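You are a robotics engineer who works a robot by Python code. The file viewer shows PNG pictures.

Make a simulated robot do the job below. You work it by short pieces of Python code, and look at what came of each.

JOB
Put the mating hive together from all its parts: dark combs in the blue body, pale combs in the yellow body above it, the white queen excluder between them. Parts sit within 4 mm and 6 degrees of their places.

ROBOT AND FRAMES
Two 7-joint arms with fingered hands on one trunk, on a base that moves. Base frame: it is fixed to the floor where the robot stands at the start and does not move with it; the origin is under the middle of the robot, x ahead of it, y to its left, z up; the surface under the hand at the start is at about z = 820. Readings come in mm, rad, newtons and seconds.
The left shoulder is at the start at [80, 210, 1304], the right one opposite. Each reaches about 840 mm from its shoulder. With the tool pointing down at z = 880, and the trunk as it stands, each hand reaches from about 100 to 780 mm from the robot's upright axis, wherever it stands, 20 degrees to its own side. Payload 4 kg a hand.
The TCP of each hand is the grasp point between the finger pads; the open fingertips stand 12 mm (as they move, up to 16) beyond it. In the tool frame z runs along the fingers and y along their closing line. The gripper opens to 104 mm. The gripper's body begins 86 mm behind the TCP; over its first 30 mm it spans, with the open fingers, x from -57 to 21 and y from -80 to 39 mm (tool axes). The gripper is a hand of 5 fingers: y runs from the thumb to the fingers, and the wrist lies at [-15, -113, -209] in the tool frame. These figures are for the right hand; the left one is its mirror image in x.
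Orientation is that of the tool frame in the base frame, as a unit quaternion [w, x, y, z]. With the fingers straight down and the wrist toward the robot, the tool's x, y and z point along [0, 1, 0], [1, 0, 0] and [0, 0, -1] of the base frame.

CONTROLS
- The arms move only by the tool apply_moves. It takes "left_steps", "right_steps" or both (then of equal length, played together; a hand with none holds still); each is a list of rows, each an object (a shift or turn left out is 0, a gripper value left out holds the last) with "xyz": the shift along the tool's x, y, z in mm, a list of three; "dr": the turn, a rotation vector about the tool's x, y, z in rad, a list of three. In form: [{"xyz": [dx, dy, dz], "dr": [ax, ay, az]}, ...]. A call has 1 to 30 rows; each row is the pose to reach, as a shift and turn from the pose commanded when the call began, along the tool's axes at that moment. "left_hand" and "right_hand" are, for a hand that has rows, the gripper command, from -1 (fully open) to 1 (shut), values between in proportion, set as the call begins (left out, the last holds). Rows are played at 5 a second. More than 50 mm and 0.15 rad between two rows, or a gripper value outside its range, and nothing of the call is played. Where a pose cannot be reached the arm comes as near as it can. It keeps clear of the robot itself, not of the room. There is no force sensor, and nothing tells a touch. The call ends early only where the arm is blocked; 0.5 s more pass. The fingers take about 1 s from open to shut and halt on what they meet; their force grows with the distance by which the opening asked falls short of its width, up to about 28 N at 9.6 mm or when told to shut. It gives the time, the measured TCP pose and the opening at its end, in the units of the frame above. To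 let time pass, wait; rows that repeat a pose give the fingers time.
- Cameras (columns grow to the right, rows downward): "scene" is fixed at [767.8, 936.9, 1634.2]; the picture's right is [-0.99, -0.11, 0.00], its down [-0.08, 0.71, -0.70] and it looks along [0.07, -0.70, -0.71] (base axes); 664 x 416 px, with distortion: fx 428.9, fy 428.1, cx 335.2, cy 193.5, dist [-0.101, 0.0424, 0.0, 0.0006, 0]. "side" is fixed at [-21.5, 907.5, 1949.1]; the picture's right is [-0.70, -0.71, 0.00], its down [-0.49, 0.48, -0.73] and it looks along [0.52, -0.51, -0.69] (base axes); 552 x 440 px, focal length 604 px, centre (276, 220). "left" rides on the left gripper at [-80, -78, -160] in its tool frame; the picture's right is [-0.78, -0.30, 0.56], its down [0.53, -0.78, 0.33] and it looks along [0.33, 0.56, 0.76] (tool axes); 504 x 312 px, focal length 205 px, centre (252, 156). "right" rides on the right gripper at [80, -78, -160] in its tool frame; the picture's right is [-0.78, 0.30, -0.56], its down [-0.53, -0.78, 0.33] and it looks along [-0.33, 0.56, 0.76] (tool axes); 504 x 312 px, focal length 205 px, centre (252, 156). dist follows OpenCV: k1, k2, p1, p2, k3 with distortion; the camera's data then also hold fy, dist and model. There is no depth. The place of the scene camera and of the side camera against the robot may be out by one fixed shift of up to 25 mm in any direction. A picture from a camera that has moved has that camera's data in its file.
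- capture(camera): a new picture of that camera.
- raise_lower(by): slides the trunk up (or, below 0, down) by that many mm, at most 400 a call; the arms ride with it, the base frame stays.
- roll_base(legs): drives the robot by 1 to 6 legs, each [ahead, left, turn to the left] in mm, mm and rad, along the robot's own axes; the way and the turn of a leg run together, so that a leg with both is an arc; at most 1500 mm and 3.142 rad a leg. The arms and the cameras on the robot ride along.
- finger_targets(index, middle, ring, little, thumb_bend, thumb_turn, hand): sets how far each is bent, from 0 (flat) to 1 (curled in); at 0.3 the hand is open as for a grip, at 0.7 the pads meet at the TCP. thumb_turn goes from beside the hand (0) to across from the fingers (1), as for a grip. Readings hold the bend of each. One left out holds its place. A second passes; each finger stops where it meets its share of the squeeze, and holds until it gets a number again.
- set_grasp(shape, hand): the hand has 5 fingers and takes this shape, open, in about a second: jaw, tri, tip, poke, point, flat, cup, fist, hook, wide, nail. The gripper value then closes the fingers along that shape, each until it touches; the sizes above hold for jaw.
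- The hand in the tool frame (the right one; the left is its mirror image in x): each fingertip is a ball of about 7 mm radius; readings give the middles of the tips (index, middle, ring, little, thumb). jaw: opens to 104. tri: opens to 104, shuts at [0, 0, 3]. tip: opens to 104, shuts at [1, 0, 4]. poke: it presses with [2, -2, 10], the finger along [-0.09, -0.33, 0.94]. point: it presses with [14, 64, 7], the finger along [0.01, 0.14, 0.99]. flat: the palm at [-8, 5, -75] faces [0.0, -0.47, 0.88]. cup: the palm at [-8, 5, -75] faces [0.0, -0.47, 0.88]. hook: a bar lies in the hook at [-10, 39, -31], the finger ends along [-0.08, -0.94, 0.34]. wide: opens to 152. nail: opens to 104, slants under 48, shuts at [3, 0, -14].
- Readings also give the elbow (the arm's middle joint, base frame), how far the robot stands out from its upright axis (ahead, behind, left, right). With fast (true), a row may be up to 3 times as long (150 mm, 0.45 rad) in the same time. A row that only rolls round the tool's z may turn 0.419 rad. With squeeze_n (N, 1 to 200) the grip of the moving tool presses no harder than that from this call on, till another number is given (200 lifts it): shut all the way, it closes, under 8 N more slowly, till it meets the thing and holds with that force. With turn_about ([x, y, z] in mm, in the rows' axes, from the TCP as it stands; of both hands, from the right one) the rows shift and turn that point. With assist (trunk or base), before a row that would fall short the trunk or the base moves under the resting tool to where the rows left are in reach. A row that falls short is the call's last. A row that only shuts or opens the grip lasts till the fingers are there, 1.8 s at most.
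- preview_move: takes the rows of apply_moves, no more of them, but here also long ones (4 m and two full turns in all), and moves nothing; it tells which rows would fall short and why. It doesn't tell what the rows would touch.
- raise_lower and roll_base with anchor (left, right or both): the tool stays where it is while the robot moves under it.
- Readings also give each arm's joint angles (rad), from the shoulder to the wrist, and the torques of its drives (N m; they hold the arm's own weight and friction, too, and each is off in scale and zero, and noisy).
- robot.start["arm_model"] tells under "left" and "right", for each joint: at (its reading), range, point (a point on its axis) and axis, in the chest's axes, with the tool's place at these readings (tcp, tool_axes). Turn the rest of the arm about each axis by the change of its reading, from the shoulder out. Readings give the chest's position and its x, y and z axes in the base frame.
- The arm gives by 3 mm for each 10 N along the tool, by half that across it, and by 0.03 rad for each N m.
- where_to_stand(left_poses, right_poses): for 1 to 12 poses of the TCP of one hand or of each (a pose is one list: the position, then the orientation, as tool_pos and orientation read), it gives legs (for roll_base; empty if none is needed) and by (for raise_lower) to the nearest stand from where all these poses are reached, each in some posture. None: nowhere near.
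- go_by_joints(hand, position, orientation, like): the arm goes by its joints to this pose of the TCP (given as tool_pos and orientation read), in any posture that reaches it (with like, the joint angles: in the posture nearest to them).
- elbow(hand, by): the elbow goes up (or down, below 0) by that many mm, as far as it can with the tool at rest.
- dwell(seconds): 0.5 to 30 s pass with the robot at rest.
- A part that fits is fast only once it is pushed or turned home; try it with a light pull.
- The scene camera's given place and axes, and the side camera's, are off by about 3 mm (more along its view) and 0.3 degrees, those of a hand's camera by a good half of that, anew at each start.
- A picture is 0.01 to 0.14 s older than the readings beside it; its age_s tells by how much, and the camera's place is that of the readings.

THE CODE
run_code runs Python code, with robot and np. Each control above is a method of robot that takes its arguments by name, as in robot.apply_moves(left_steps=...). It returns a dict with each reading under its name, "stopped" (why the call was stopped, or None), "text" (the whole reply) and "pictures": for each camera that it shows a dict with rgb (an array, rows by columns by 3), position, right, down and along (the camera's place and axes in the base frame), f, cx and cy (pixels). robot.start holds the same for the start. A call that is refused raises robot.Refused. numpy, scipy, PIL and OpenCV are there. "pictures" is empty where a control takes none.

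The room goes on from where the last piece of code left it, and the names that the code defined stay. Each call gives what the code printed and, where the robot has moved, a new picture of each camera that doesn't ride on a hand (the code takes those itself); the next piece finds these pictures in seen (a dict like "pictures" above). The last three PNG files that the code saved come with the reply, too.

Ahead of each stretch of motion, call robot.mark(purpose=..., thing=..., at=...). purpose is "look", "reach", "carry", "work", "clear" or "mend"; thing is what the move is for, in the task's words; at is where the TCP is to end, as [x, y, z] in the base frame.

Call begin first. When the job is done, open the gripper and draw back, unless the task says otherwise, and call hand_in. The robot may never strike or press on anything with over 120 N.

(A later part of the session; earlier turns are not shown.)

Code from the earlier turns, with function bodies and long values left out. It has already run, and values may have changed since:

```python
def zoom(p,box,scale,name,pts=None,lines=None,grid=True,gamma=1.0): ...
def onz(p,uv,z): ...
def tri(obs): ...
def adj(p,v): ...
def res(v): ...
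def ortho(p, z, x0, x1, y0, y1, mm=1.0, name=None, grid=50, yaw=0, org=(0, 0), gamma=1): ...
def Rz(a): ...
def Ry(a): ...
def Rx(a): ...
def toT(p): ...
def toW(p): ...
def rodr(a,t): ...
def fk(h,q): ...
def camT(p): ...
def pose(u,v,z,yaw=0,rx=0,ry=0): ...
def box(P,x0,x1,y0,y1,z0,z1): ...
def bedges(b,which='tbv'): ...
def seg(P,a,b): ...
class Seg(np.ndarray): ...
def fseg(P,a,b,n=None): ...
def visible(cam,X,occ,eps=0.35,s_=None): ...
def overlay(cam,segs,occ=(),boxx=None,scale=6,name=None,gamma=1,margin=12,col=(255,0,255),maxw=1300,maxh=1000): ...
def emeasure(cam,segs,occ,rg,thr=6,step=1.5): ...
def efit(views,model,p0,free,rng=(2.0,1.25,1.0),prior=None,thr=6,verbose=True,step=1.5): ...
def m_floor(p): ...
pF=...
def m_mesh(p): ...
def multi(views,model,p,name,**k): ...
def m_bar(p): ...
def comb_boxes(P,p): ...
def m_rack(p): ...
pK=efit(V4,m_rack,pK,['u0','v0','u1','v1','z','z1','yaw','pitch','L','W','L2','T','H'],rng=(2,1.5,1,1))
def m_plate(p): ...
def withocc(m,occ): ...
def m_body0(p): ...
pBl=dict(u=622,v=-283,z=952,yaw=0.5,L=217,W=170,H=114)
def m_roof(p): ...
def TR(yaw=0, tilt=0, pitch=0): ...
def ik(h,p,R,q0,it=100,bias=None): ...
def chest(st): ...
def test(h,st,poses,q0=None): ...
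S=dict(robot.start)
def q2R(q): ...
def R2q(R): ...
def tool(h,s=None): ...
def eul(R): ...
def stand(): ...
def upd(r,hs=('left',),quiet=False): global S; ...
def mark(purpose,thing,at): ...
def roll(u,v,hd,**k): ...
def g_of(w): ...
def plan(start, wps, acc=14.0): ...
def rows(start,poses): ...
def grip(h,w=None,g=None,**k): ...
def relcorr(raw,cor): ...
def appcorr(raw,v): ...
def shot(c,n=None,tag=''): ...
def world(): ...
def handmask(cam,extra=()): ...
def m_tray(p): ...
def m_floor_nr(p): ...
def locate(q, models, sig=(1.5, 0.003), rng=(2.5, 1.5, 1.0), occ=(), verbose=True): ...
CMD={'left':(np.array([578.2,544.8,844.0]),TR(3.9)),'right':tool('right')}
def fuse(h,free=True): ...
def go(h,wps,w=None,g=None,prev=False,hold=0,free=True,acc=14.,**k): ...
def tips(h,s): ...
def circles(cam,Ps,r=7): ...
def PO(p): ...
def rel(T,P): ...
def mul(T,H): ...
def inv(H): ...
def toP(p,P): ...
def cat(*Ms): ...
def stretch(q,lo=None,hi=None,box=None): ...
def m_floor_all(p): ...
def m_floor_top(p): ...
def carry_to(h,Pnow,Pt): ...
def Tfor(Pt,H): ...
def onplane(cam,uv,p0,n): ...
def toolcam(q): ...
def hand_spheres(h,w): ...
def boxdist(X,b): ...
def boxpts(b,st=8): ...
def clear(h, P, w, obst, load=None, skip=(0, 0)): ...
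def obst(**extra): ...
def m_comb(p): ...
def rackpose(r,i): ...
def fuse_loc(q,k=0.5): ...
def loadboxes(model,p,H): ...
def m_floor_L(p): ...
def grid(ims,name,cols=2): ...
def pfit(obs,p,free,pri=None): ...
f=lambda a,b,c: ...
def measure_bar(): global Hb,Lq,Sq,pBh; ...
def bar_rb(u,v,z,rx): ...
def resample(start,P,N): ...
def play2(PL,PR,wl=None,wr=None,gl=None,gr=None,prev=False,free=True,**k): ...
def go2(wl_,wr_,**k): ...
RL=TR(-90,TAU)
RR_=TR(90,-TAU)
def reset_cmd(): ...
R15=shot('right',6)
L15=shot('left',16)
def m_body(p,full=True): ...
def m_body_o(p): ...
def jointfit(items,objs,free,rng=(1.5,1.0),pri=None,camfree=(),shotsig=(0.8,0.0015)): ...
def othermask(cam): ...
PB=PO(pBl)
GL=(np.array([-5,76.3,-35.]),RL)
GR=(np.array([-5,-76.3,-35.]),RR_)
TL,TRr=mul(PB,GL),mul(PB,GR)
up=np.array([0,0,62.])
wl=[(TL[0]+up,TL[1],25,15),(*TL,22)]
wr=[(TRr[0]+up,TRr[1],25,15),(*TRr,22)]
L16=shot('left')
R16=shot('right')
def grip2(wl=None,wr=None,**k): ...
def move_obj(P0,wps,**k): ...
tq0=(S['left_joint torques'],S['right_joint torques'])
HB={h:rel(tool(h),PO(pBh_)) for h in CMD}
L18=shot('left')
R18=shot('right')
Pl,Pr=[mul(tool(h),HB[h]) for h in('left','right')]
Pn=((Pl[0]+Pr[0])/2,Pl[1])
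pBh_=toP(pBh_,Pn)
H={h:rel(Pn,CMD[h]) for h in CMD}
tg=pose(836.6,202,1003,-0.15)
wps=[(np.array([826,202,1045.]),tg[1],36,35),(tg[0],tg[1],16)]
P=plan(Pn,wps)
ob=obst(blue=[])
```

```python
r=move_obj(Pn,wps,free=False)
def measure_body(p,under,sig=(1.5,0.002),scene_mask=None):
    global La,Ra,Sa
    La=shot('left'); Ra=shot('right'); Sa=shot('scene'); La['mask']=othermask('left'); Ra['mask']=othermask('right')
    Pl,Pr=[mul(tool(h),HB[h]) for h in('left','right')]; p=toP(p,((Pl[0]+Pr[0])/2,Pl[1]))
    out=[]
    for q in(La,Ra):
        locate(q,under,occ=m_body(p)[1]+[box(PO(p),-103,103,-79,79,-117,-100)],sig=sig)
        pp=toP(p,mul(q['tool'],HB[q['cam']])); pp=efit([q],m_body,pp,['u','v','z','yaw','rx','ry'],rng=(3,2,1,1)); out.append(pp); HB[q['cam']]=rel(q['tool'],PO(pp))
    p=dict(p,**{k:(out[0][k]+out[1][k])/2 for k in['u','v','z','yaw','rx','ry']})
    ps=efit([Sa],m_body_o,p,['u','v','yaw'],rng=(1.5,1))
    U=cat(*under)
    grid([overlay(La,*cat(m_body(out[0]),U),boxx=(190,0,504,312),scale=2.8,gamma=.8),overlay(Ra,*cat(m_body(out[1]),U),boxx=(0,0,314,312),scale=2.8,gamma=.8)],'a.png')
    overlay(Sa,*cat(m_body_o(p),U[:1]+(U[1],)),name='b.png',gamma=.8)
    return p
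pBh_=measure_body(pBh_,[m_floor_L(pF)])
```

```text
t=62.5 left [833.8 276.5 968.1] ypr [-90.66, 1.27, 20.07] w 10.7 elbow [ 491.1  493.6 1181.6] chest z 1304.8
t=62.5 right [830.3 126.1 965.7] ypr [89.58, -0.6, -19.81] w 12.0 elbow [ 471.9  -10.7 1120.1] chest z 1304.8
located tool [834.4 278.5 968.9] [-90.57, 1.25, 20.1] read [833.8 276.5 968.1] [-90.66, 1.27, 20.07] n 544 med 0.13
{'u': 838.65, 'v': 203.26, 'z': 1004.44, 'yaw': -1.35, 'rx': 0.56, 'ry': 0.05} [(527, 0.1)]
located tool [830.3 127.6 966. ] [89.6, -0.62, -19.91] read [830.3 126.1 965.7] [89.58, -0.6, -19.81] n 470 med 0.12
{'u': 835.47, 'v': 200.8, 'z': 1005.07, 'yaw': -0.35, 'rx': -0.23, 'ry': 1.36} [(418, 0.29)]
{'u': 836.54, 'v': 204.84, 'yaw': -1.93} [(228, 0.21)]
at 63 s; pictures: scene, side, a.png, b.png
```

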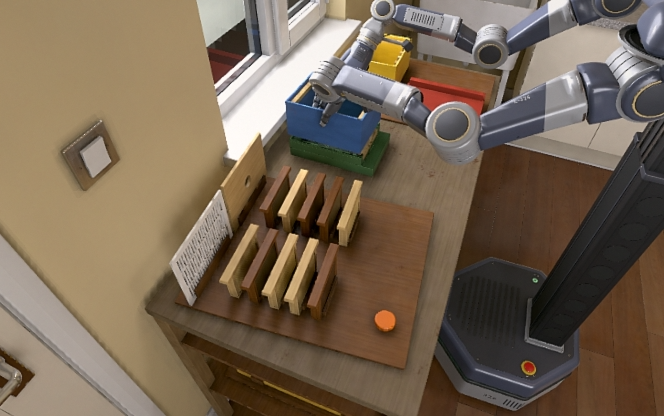

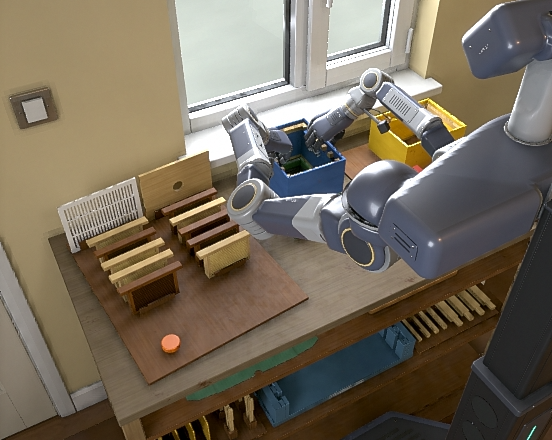

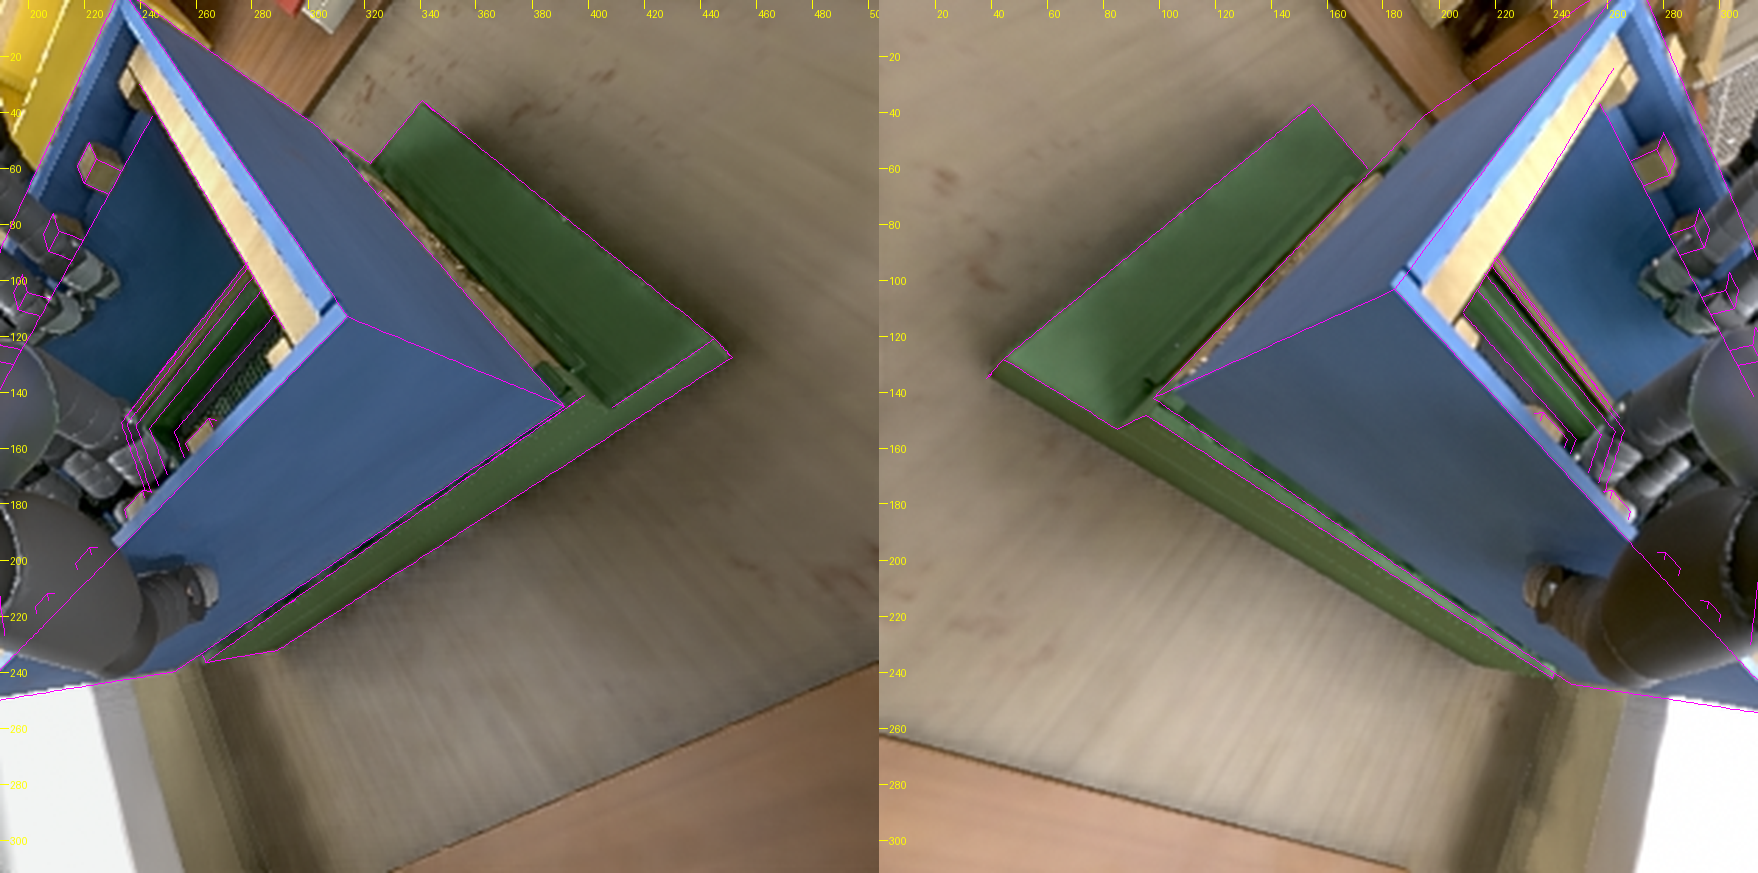

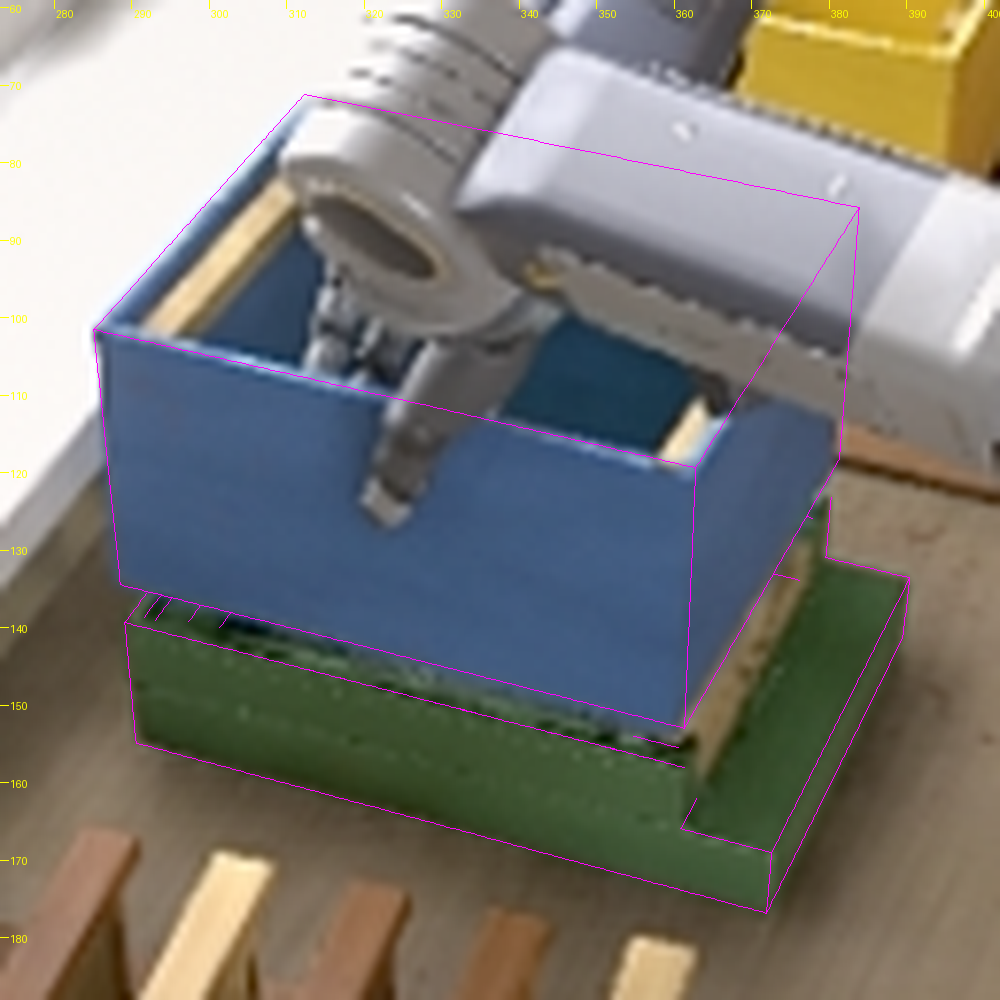

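```python
pBh_.update(u=838.65,v=203.26,z=1004.44,yaw=-1.35,rx=0.56,ry=0.05)
q=efit([Ra],m_body,pBh_,['u','v','z','yaw','rx','ry'],rng=(2.5,1.5,1,1))
Sa['mask']=np.zeros((416,664),bool); Sa['mask'][:103,307:]=True; Sa['mask'][:115,345:]=True; Sa['mask'][:128,310:345]=True
pBh_=efit([La,Ra,Sa],m_body,pBh_,['u','v','z','yaw','rx','ry'],rng=(2,1.5,1,1))
U=m_floor_L(pF)
grid([overlay(La,*cat(m_body(pBh_),U),boxx=(190,0,504,312),scale=2.8,gamma=.8),overlay(Ra,*cat(m_body(pBh_),U),boxx=(0,0,314,312),scale=2.8,gamma=.8)],'a.png')
```

```text
{'u': 837.47, 'v': 202.87, 'z': 1004.03, 'yaw': -1.4, 'rx': 0.71, 'ry': -0.04} [(594, 0.09)]
{'u': 838.6, 'v': 203.03, 'z': 1003.62, 'yaw': -1.33, 'rx': 0.62, 'ry': 0.45} [(535, 0.31), (471, 0.32), (184, 0.22)]
at 63 s; pictures: a.png
```

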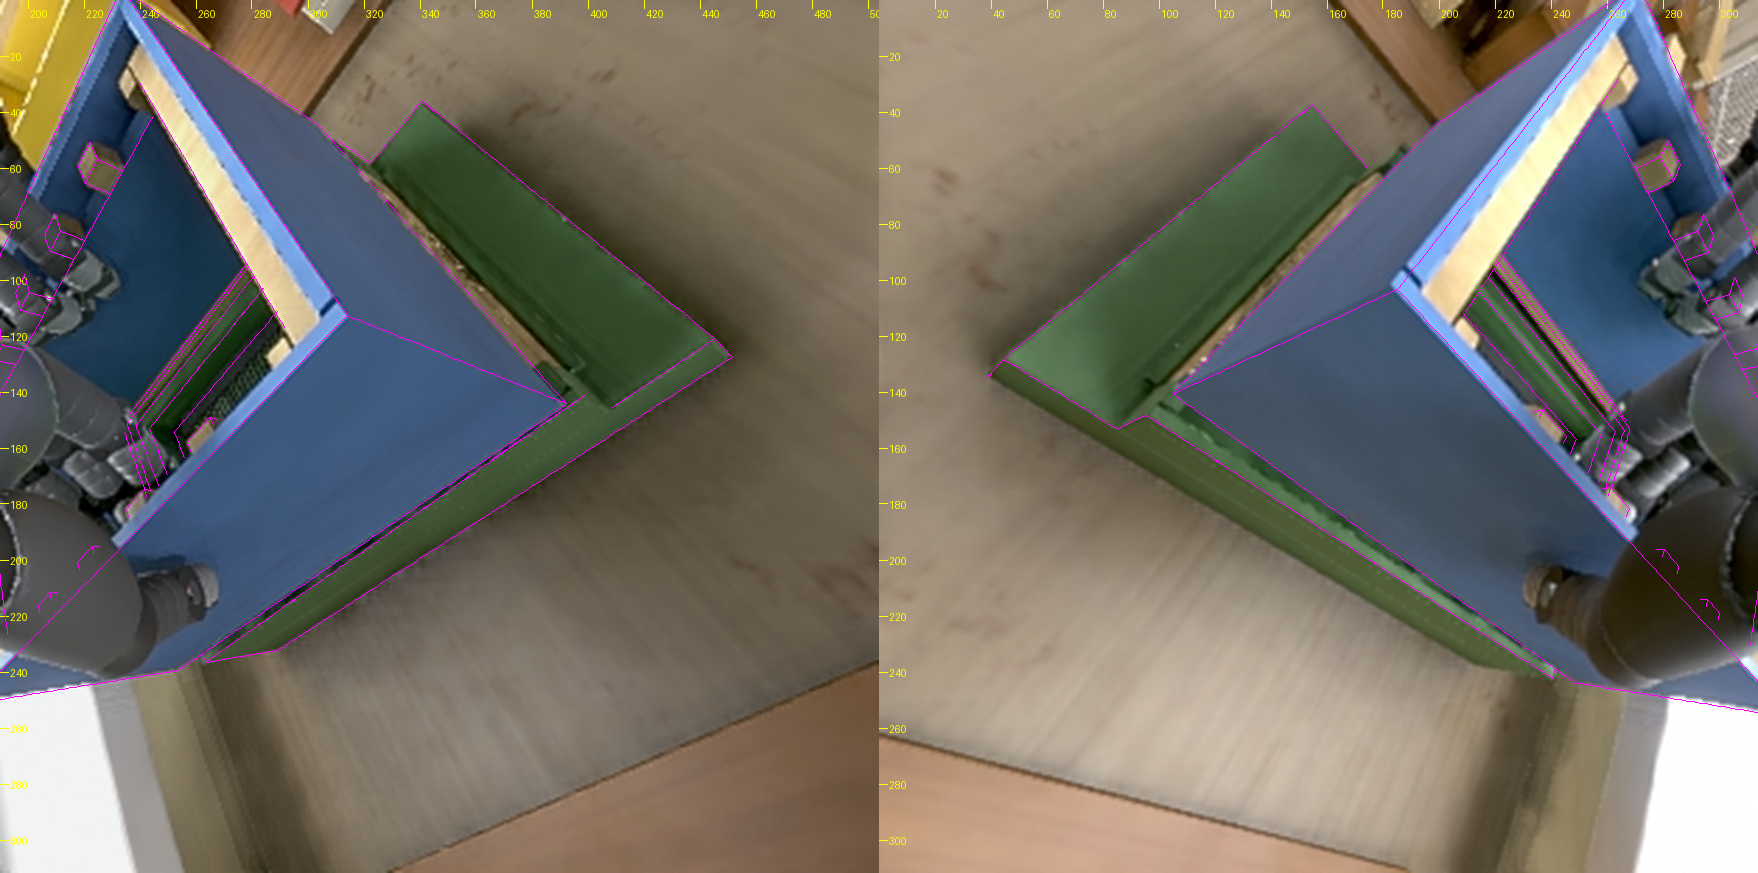

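```python
pBh_.update(u=838.1,v=203.05,z=1004.2,yaw=-1.37,rx=0.63,ry=0.0)
HB={q['cam']:rel(q['tool'],PO(pBh_)) for q in(La,Ra)}
tq0=(S['left_joint torques'],S['right_joint torques'])
r=move_obj(PO(pBh_),[(*pose(836.8,202,1001,-0.15),4,1),(*pose(836.8,202,991,-0.15),4)],free=False)
print(tq0,'\n',S['left_joint torques'],S['right_joint torques'])
pBh_=measure_body(pBh_,[m_floor_L(pF)])
```

```text
t=64.0 left [829.8 276.3 955.5] ypr [-89.59, 0.62, 20.13] w 10.8 elbow [ 485.1  494.6 1165.5] chest z 1304.6
t=64.0 right [833.  124.4 954.7] ypr [90.79, -0.19, -20.08] w 12.3 elbow [ 472.9  -10.7 1117.2] chest z 1304.6
([-1.13, 16.49, 5.13, 5.39, 0.98, 0.98, 0.1], [-1.88, 13.3, 0.93, 8.38, 1.7, 0.56, 0.08]) 
 [1.18, 15.77, 4.14, 4.32, 0.38, 0.33, 0.16] [1.35, 13.91, 0.77, 9.29, 0.86, 0.52, 0.09]
located tool [830.2 277.8 956.7] [-89.45, 0.45, 20.17] read [829.8 276.3 955.5] [-89.59, 0.62, 20.13] n 633 med 0.19
{'u': 838.23, 'v': 203.12, 'z': 991.13, 'yaw': 0.63, 'rx': -0.65, 'ry': 0.18} [(563, 0.12)]
located tool [833.7 124.8 956. ] [90.71, -0.19, -20.15] read [833.  124.4 954.7] [90.79, -0.19, -20.08] n 462 med 0.16
{'u': 840.43, 'v': 201.01, 'z': 991.11, 'yaw': 0.63, 'rx': -0.02, 'ry': 2.34} [(400, 0.25)]
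{'u': 835.83, 'v': 202.83, 'yaw': -0.09} [(229, 0.26)]
at 64 s; pictures: scene, side, a.png, b.png
```

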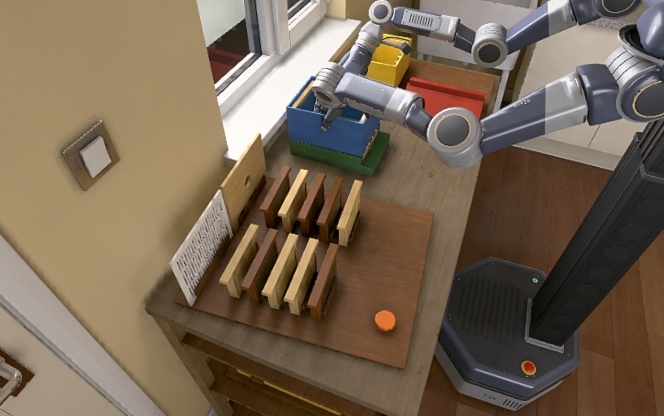

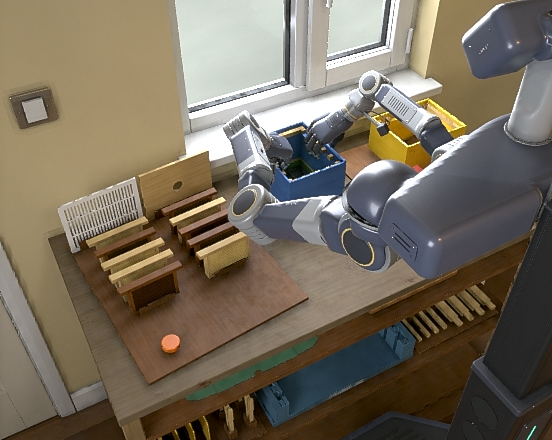

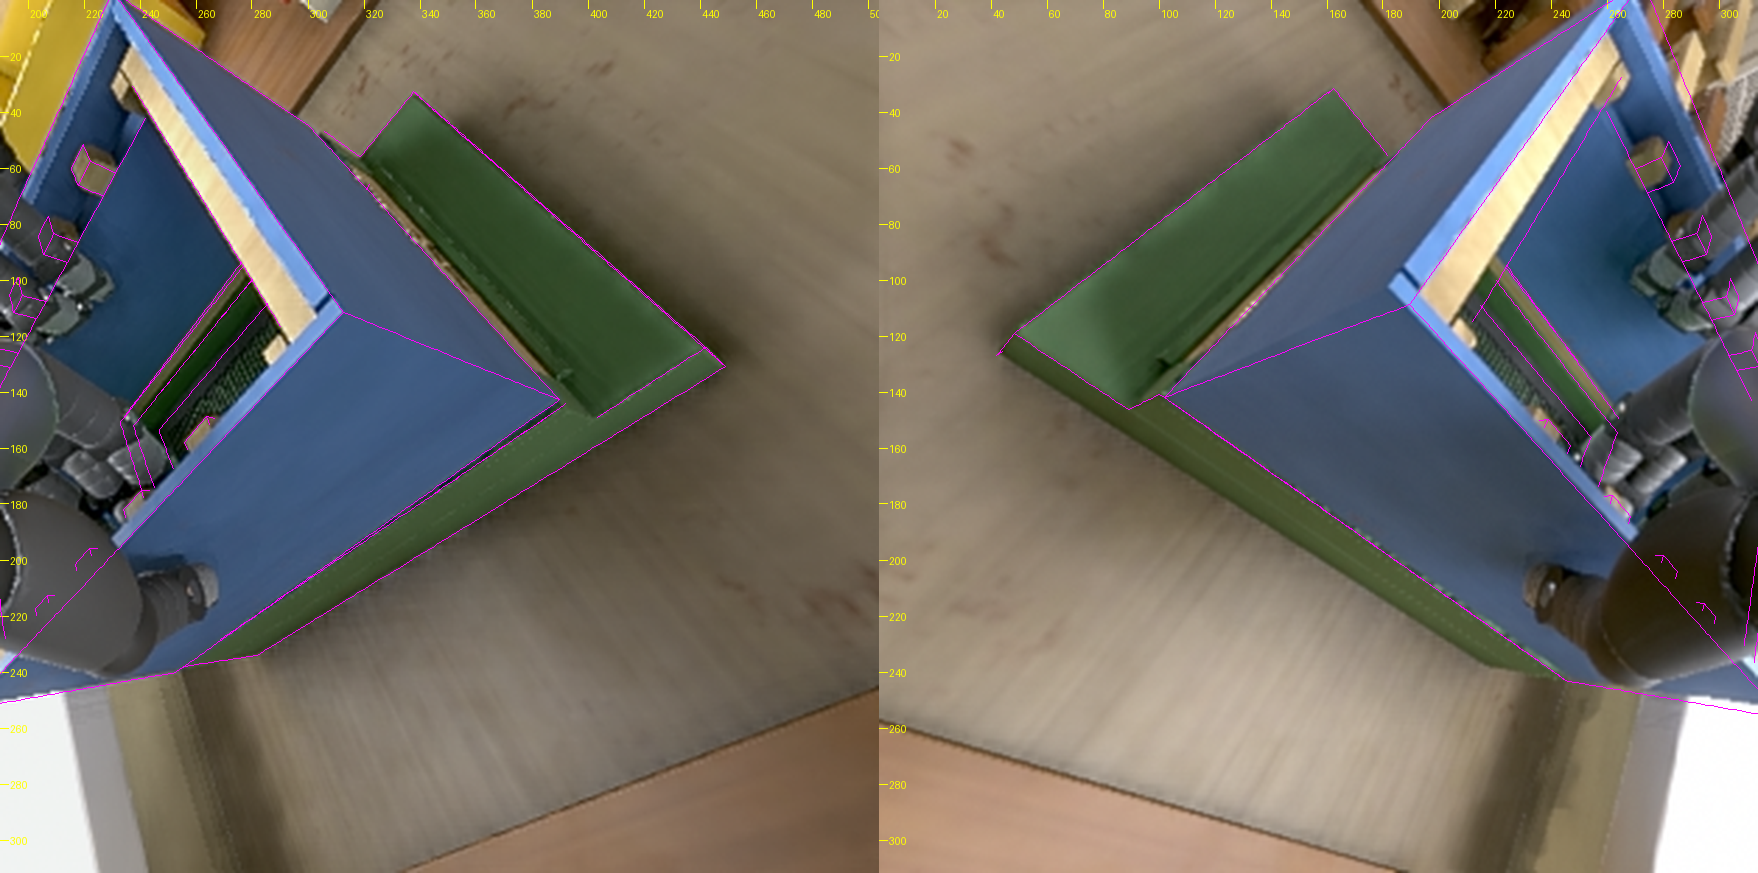

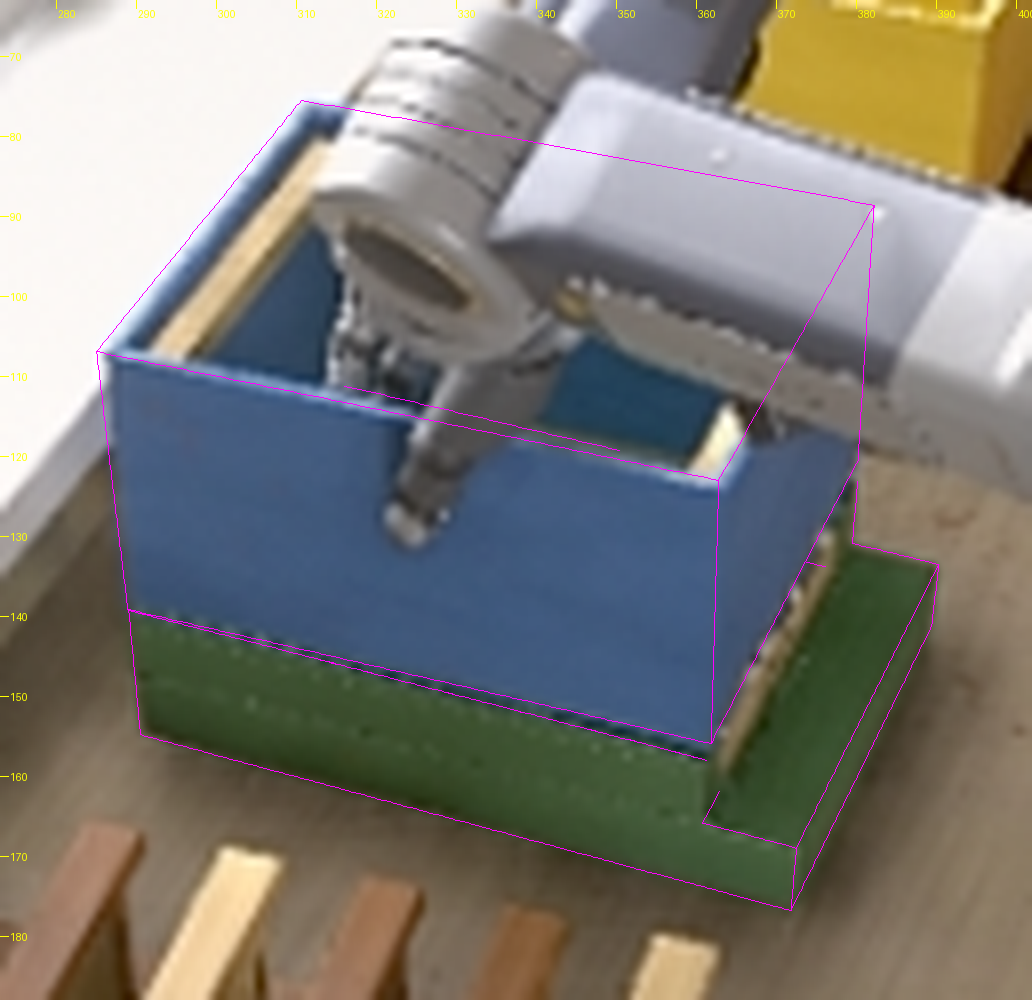

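```python
def fitbody2(p,rng=(3,2,1,1)):
    a=efit([La],m_body,p,['u','v','z','yaw','rx','ry'],rng=rng); b=efit([Ra],m_body,a,['u','v','z','yaw','rx','ry'],rng=(2.5,1.5,1,1))
    HB['left']=rel(La['tool'],PO(a)); HB['right']=rel(Ra['tool'],PO(b))
    return dict(p,**{k:(a[k]+b[k])/2 for k in['u','v','z','yaw','rx','ry']})
pBh_.update(u=838.2,v=203.1,z=991.1,yaw=0.6,rx=-0.6,ry=0.1); pBh_=fitbody2(pBh_)
def measure_body(p,under,sig=(1.5,0.002)):
    global La,Ra,Sa
    La=shot('left'); Ra=shot('right'); Sa=shot('scene'); La['mask']=othermask('left'); Ra['mask']=othermask('right')
    p=toP(p,mul(tool('left'),HB['left']))
    for q in(La,Ra): locate(q,under,occ=m_body(p)[1]+[box(PO(p),-103,103,-79,79,-117,-100)],sig=sig)
    p=fitbody2(toP(p,mul(La['tool'],HB['left']))); U=cat(*under)
    grid([overlay(La,*cat(m_body(p),U),boxx=(190,0,504,312),scale=2.8,gamma=.8),overlay(Ra,*cat(m_body(p),U),boxx=(0,0,314,312),scale=2.8,gamma=.8)],'a.png')
    overlay(Sa,*cat(m_body_o(p),U),name='b.png',gamma=.8)
    return p
r=move_obj(PO(pBh_),[(*pose(837.2,202.3,985.5,0.1,-0.2,0),3)],free=False)
print(S['left_joint torques'],S['right_joint torques'])
pBh_=measure_body(pBh_,[m_floor_L(pF)])
```

```text
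{'u': 838.23, 'v': 203.12, 'z': 991.13, 'yaw': 0.63, 'rx': -0.65, 'ry': 0.18} [(563, 0.12)]
{'u': 837.12, 'v': 202.94, 'z': 990.79, 'yaw': 0.5, 'rx': -0.47, 'ry': 0.18} [(575, 0.1)]
t=64.9 left [829.4 275.7 952.7] ypr [-89.85, 0.56, 20.27] w 10.8 elbow [ 486.9  492.6 1168.6] chest z 1304.5
t=64.9 right [830.8 123.6 953.2] ypr [90.25, -0.48, -20.63] w 12.2 elbow [ 469.1  -11.4 1117. ] chest z 1304.5
[-0.55, 12.3, 3.16, 3.39, 0.37, -0.07, 0.25] [-0.49, 10.91, 0.4, 5.63, 0.57, -0.1, 0.18]
located tool [829.2 279.7 951.8] [-89.66, 0.21, 20.29] read [829.4 275.7 952.7] [-89.85, 0.56, 20.27] n 659 med 0.17
located tool [831.1 125.1 954.2] [90.14, -0.52, -20.64] read [830.8 123.6 953.2] [90.25, -0.48, -20.63] n 299 med 0.21
{'u': 837.15, 'v': 202.51, 'z': 988.61, 'yaw': 0.11, 'rx': -0.47, 'ry': -0.08} [(551, 0.12)]
{'u': 836.1, 'v': 201.29, 'z': 989.13, 'yaw': -0.12, 'rx': 0.03, 'ry': -0.11} [(584, 0.08)]
at 65 s; pictures: scene, side, a.png, b.png
```

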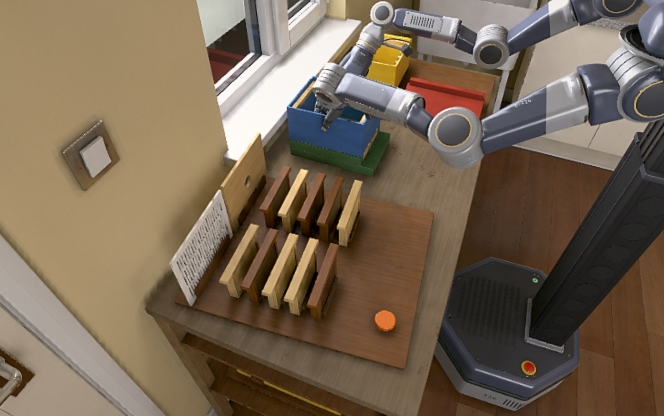

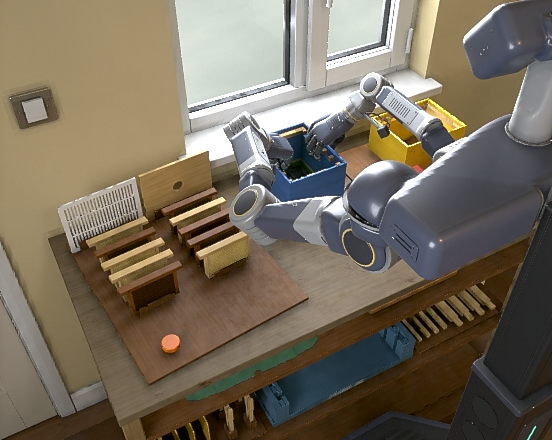

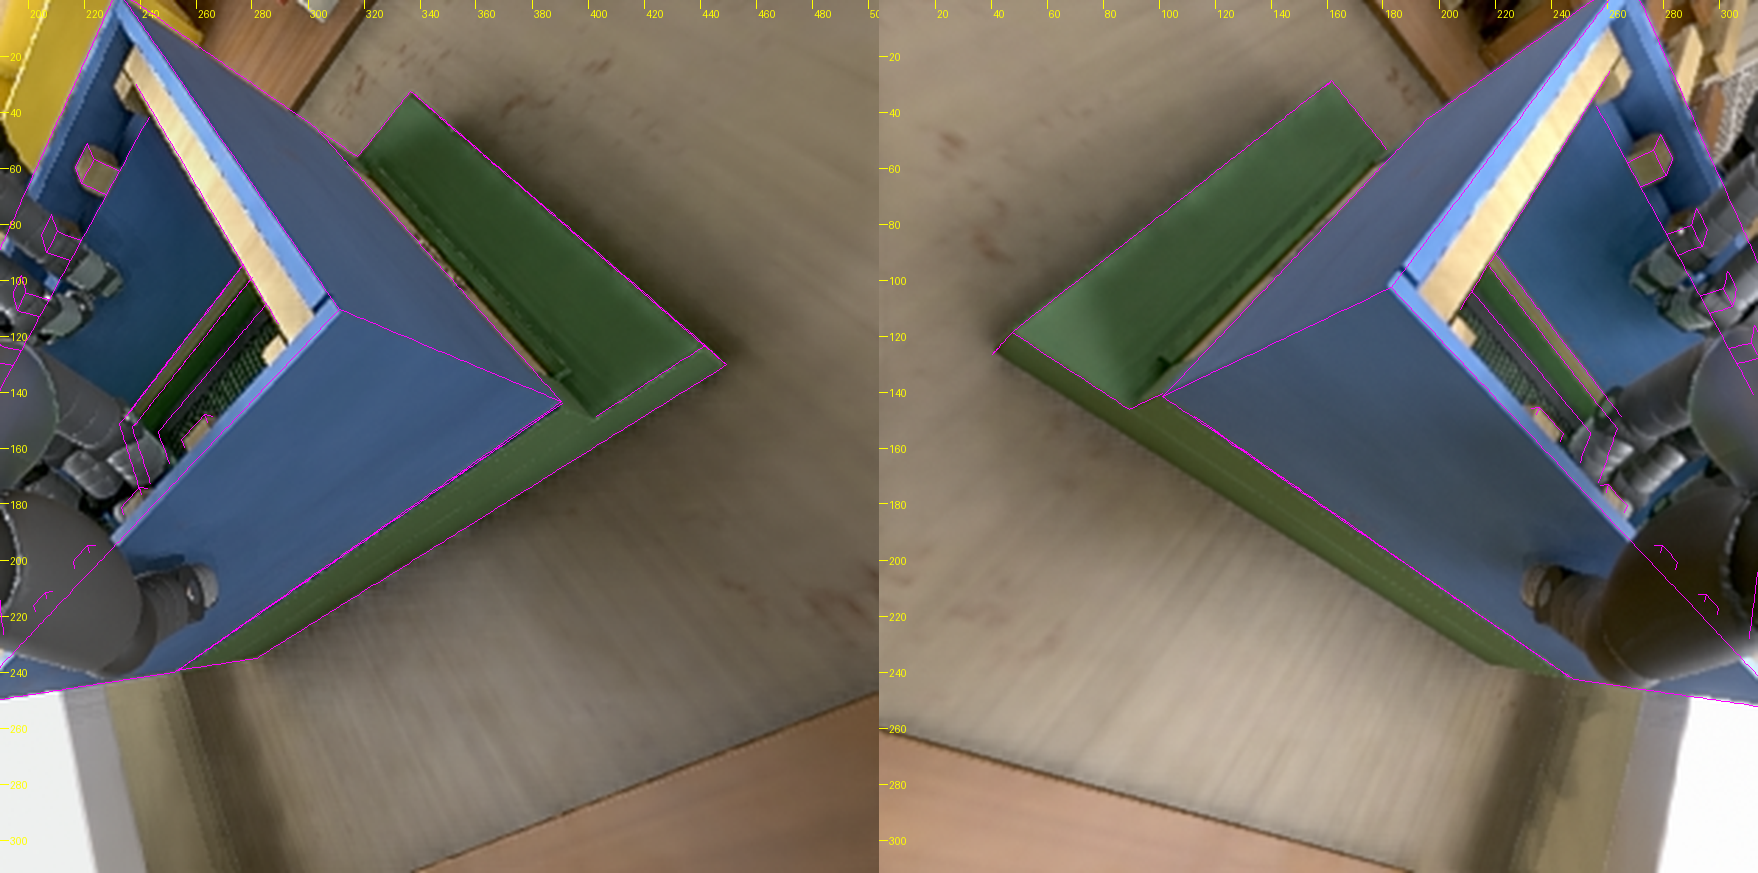

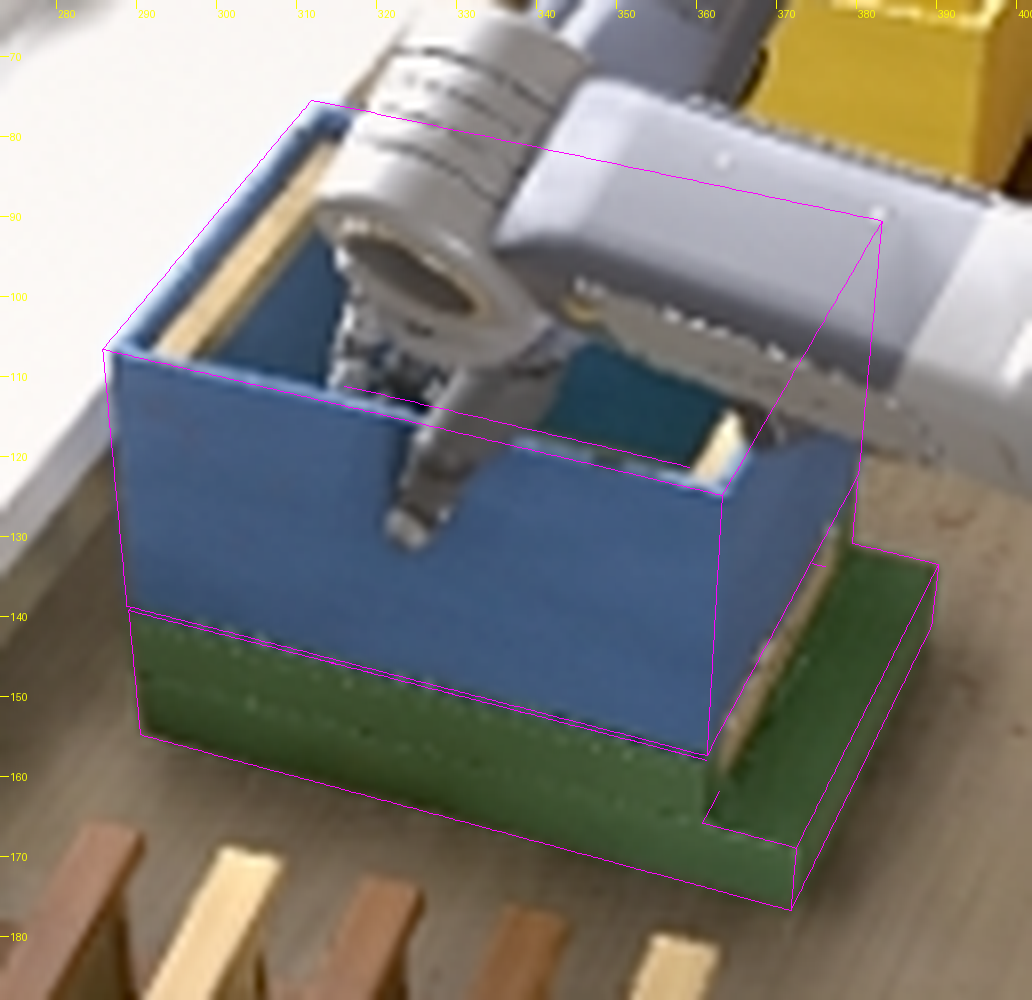

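```python
pBl0=dict(pBl); pBl.update(u=836.7,v=202.0,z=988.6,yaw=-0.1,rx=0,ry=0)
def combgrip(r,i,dz=2.7): 
    k=rackpose(r,i); d=Rz(np.radians(k['yaw']))@[1,0,0]; return np.array([k['u'],k['v'],k['z']+dz])+d*1.0,TR(k['yaw']-2)
STC=(145,350,-42)
st=stand(); B0=pose(st[0],st[1],0,st[2]); B1=pose(STC[0],STC[1],0,STC[2])
g=combgrip(0,1); preL=mul(B0,rel(B1,(g[0]+[-30,0,130],TR(-25))));  preR=mul(B0,(np.array([440,-130,1100.]),RR_)); print(preL[0],eul(preL[1]),preR[0])
mark('clear','blue body',preL[0])
r=grip2(44,44)
cl,cr=CMD['left'],CMD['right']
wl=[(cl[0]+[0,0,95],cl[1],25,35),(cl[0]+[-130,70,120],TR(-60,10),42,80),(*preL,42)]; wr=[(cr[0]+[0,0,95],cr[1],25,35),(*preR,30)]
ob=obst(blue=m_body(pBl)[1])
clear('left',plan(cl,wl),44,ob); clear('right',plan(cr,wr),44,ob)
go2(wl,wr,prev=True);
```

```text
[ 465.2  680.5 1048.1] [17.8, 0.0, 0.0] [ 592.9   72.  1100. ]
t=66.3 left [829.6 274.2 950.1] ypr [-89.9, 0.94, 20.34] w 43.9 elbow [ 483.7  490.3 1166.9] chest z 1304.9
t=66.3 right [831.  125.3 948.5] ypr [90.55, -0.12, -20.09] w 44.2 elbow [ 471.7   -6.2 1121. ] chest z 1304.9
[[-6.2, 29.0, 3.5], [11.0, 28.5, 4.5], [26.2, 29.5, 1.3], [41.9, 32.1, -12.2], [1.7, -30.1, 2.9]] 
 [[5.9, 28.9, 4.0], [-11.0, 29.3, 2.5], [-28.2, 30.7, 0.4], [-42.3, 31.7, -12.2], [-0.4, -30.6, 1.8]]
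21 rows; clearance: {('blue', 'hand'): (9.8, 0)}
14 rows; clearance: {('blue', 'hand'): (11.2, 0)}
21 rows; every row is in reach
left fingertips at the last pose, as now bent (base frame): [[661.0, 525.0, 1045.0], [661.0, 542.0, 1045.0], [661.0, 558.0, 1049.0], [663.0, 573.0, 1061.0], [602.0, 530.0, 1046.0]]
right fingertips at the last pose, as now bent (base frame): [[593.0, -62.0, 1094.0], [608.0, -66.0, 1101.0], [623.0, -69.0, 1109.0], [632.0, -70.0, 1125.0], [582.0, -121.0, 1098.0]]
at 66 s; pictures: scene, side
```

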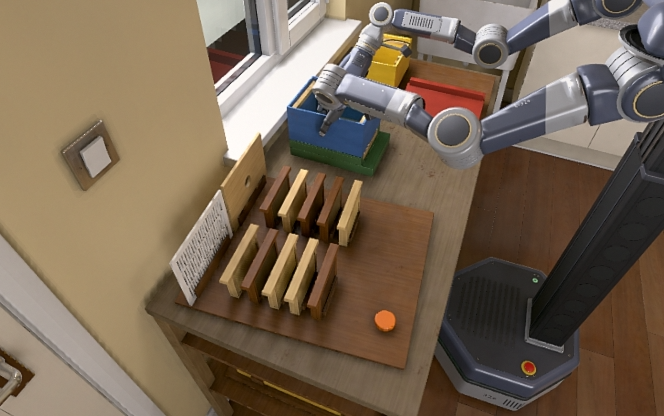

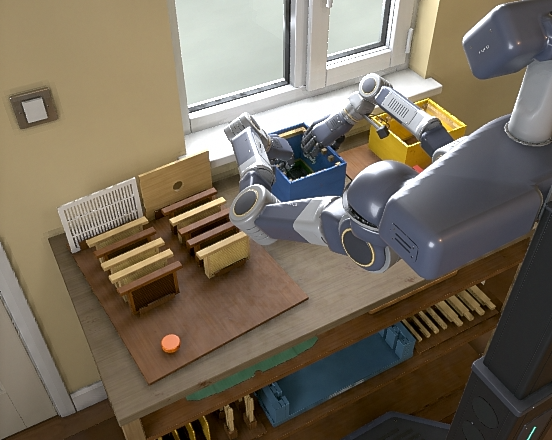

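```python
g=combgrip(0,1); preL=(g[0]+[-12,0,100],g[1])
wl=[(cl[0]+[0,0,100],cl[1],25,35),(np.array([745,420,1058.]),TR(-25,5),42,70),(*preL,42)]
clear('left',plan(cl,wl),44,ob)
mark('reach','dark comb',g[0])
r=go2(wl,wr,wl=44,wr=44)
r=roll(*STC,anchor='left'); reset_cmd()
print(S['left_joint angles'],S['right_joint angles'])
L20=shot('left'); L20['mask']=handmask('left'); Sc20=shot('scene'); R20=shot('right'); R20['mask']=handmask('right')
locate(L20,[m_rack(pK),m_floor_nr(pF),m_body(pBl)]); fuse_loc(L20)
q=efit([L20,Sc20,R20],withocc(m_body,m_floor(pF)[1]),pBl,['u','v','z','yaw','rx','ry'],rng=(1.5,1,1))
overlay(L20,*cat(m_rack(pK),m_body(pBl),m_floor(pF)),boxx=(0,0,504,312),scale=2.8,name='a.png')
overlay(R20,*cat(m_body(pBl),m_floor(pF)),name='b.png')
```

```text
19 rows; clearance: {('blue', 'hand'): (9.8, 0)}
t=71.0 left [ 723.9  493.8 1018.4] ypr [3.04, -0.21, 0.27] w 43.9 elbow [ 349.9  625.5 1128.6] chest z 1302.0
t=71.0 right [ 593.3   71.1 1098.2] ypr [90.55, -0.13, -20.2] w 44.9 elbow [ 376.1  -62.6 1046.4] chest z 1302.0
t=78.0 left [ 726.6  486.9 1017.8] ypr [2.3, 0.02, 0.16] w 43.9 elbow [ 395.8  599.3 1042.3] chest z 1302.9
t=78.0 right [ 377.9  -42.9 1098.1] ypr [47.0, -0.31, -20.05] w 44.9 elbow [ 127.8    8.  1043.7] chest z 1302.9
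stand [ 147.2  358.7  -42.7 1302.9]
[1.869, 0.543, -1.183, 2.059, 0.367, -1.58, 0.351] [0.361, 0.597, -0.267, 1.958, 0.956, -2.004, -1.14]
located tool [ 728.1  488.4 1018.2] [2.42, 0.04, 0.06] read [ 726.6  486.9 1017.8] [2.3, 0.02, 0.16] n 1354 med 0.21
{'u': 837.35, 'v': 201.42, 'z': 987.42, 'yaw': -0.03, 'rx': -0.16, 'ry': 0.29} [(273, 0.13), (302, 0.31), (286, 0.49)]
at 78 s; pictures: scene, side, a.png, b.png
```

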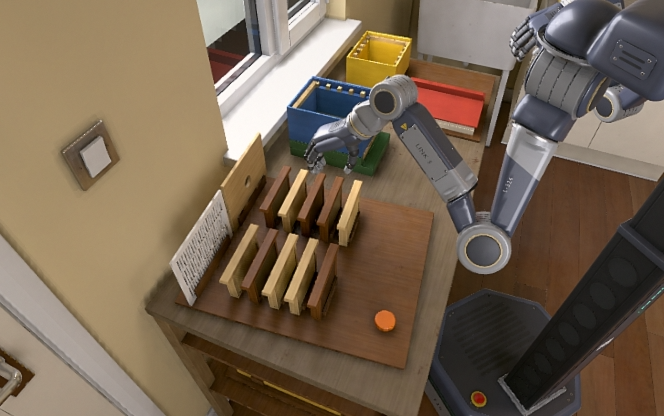

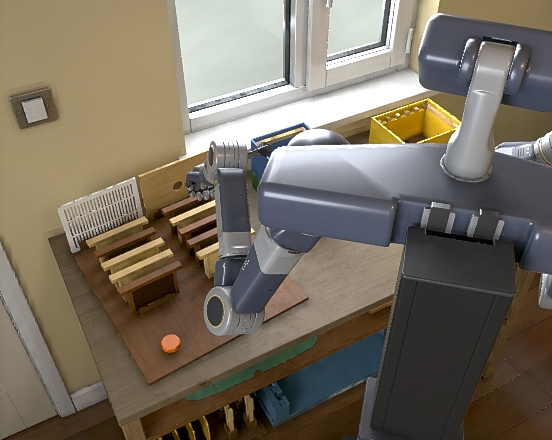

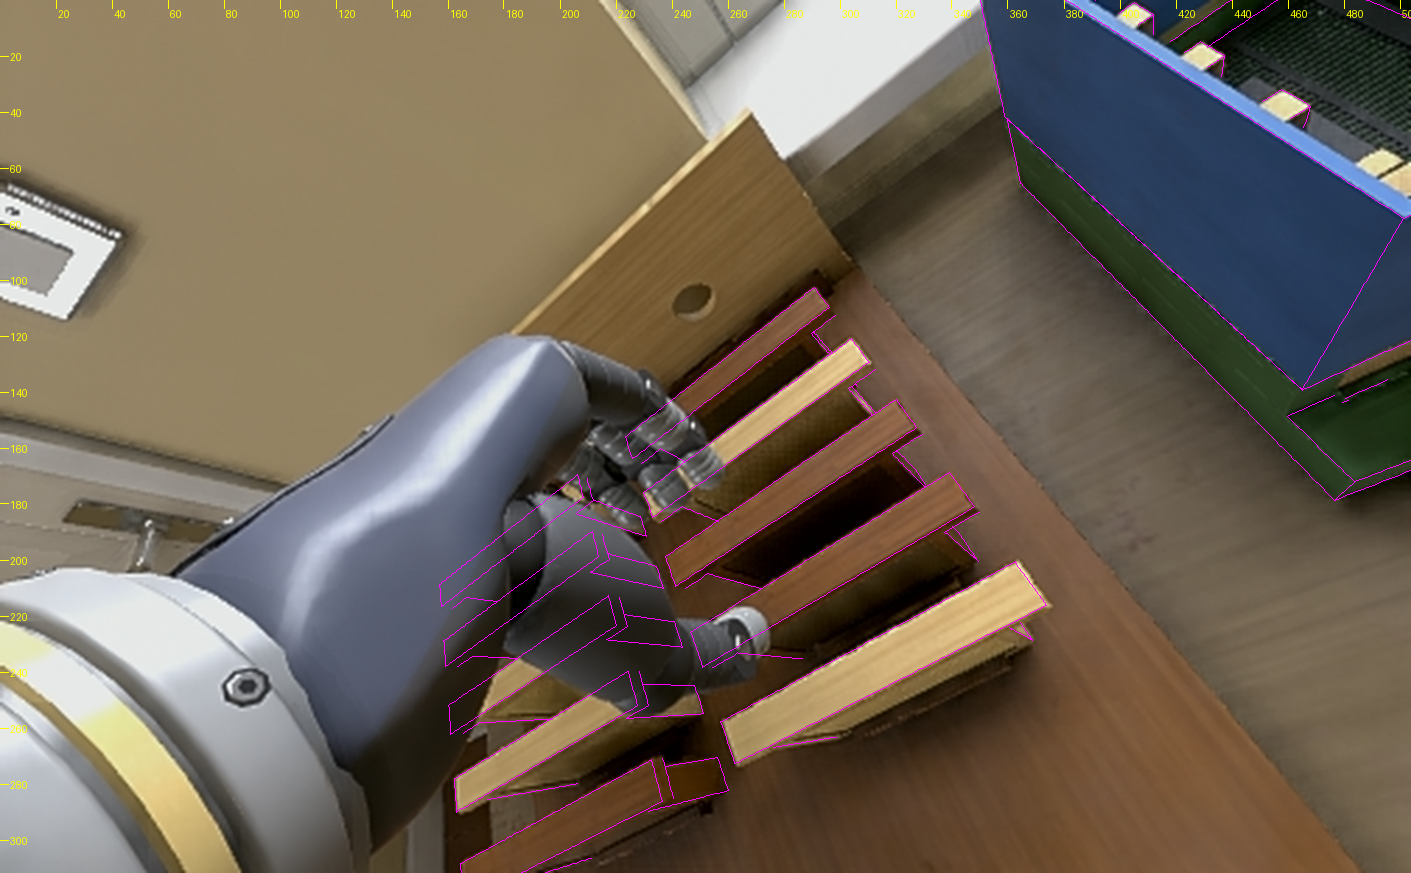

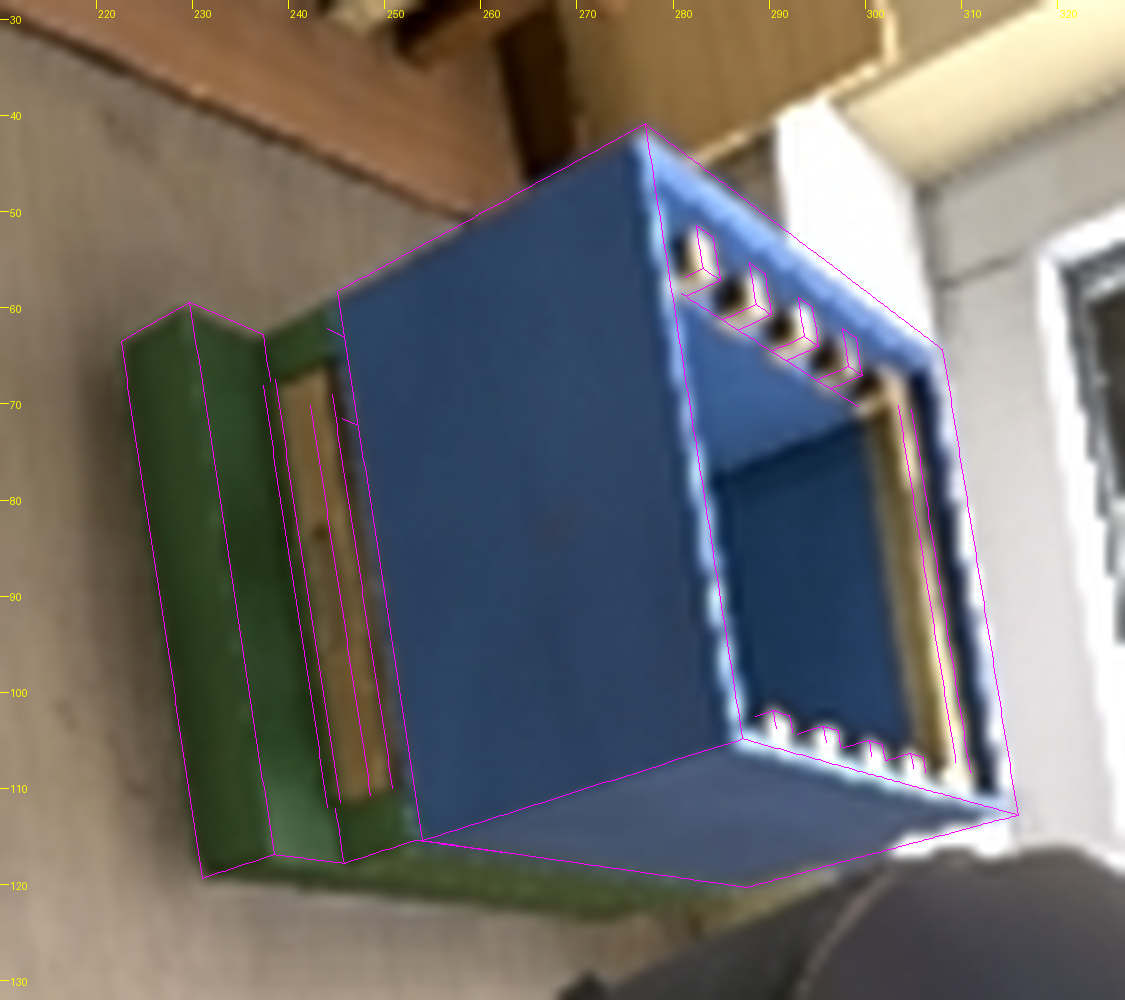

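```python
pBl.update(u=837.0,v=201.8,z=988.0,yaw=-0.1)
gone=[]
def rackmodel(extra=()):
    return m_rack(dict(pK,gone=list(gone)+list(extra)))
pK['gone']=gone
g=combgrip(0,1)
wp=[(g[0]+[0,0,35],g[1],30,15),(g[0],g[1],12)]
clear('left',plan(CMD['left'],wp),28,obst(blue=m_body(pBl)[1],rack=rackmodel([(0,1)])[1],comb=m_comb(rackpose(0,1))[1]))
mark('reach','dark comb',g[0])
r=go('left',wp,w=28)
L21=shot('left'); L21['mask']=handmask('left')
locate(L21,[m_rack(pK),m_floor_nr(pF),m_body(pBl)]); print(CMD['left'][0],g[0],S['left_fingertips'],S['left_joint angles'])
overlay(L21,*cat(m_rack(pK),m_body(pBl),m_floor(pF)),boxx=(150,50,420,300),scale=4,name='a.png',gamma=.8)
```

```text
7 rows; clearance: {('rack', 'hand'): (5.0, 6), ('comb', 'hand'): (3.5, 6)}
t=80.3 left [733.1 489.4 918.2] ypr [3.04, 0.0, 0.0] w 27.7 elbow [ 343.5  479.5 1006.4] chest z 1303.0
located tool [733.7 490.9 917.3] [3.04, -0.03, -0.05] read [733.1 489.4 918.2] [3.04, 0.0, 0.0] n 1119 med 0.21
[733.9 490.8 918.2] [734.8 492.2 918.1] [[-6.4, 20.6, 4.9], [10.8, 21.5, 4.2], [27.1, 21.6, -0.7], [43.1, 23.9, -12.4], [0.7, -22.3, 3.1]] [1.791, 0.101, -0.939, 1.874, 0.105, -1.285, -0.028]
at 80 s; pictures: scene, side, a.png
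```

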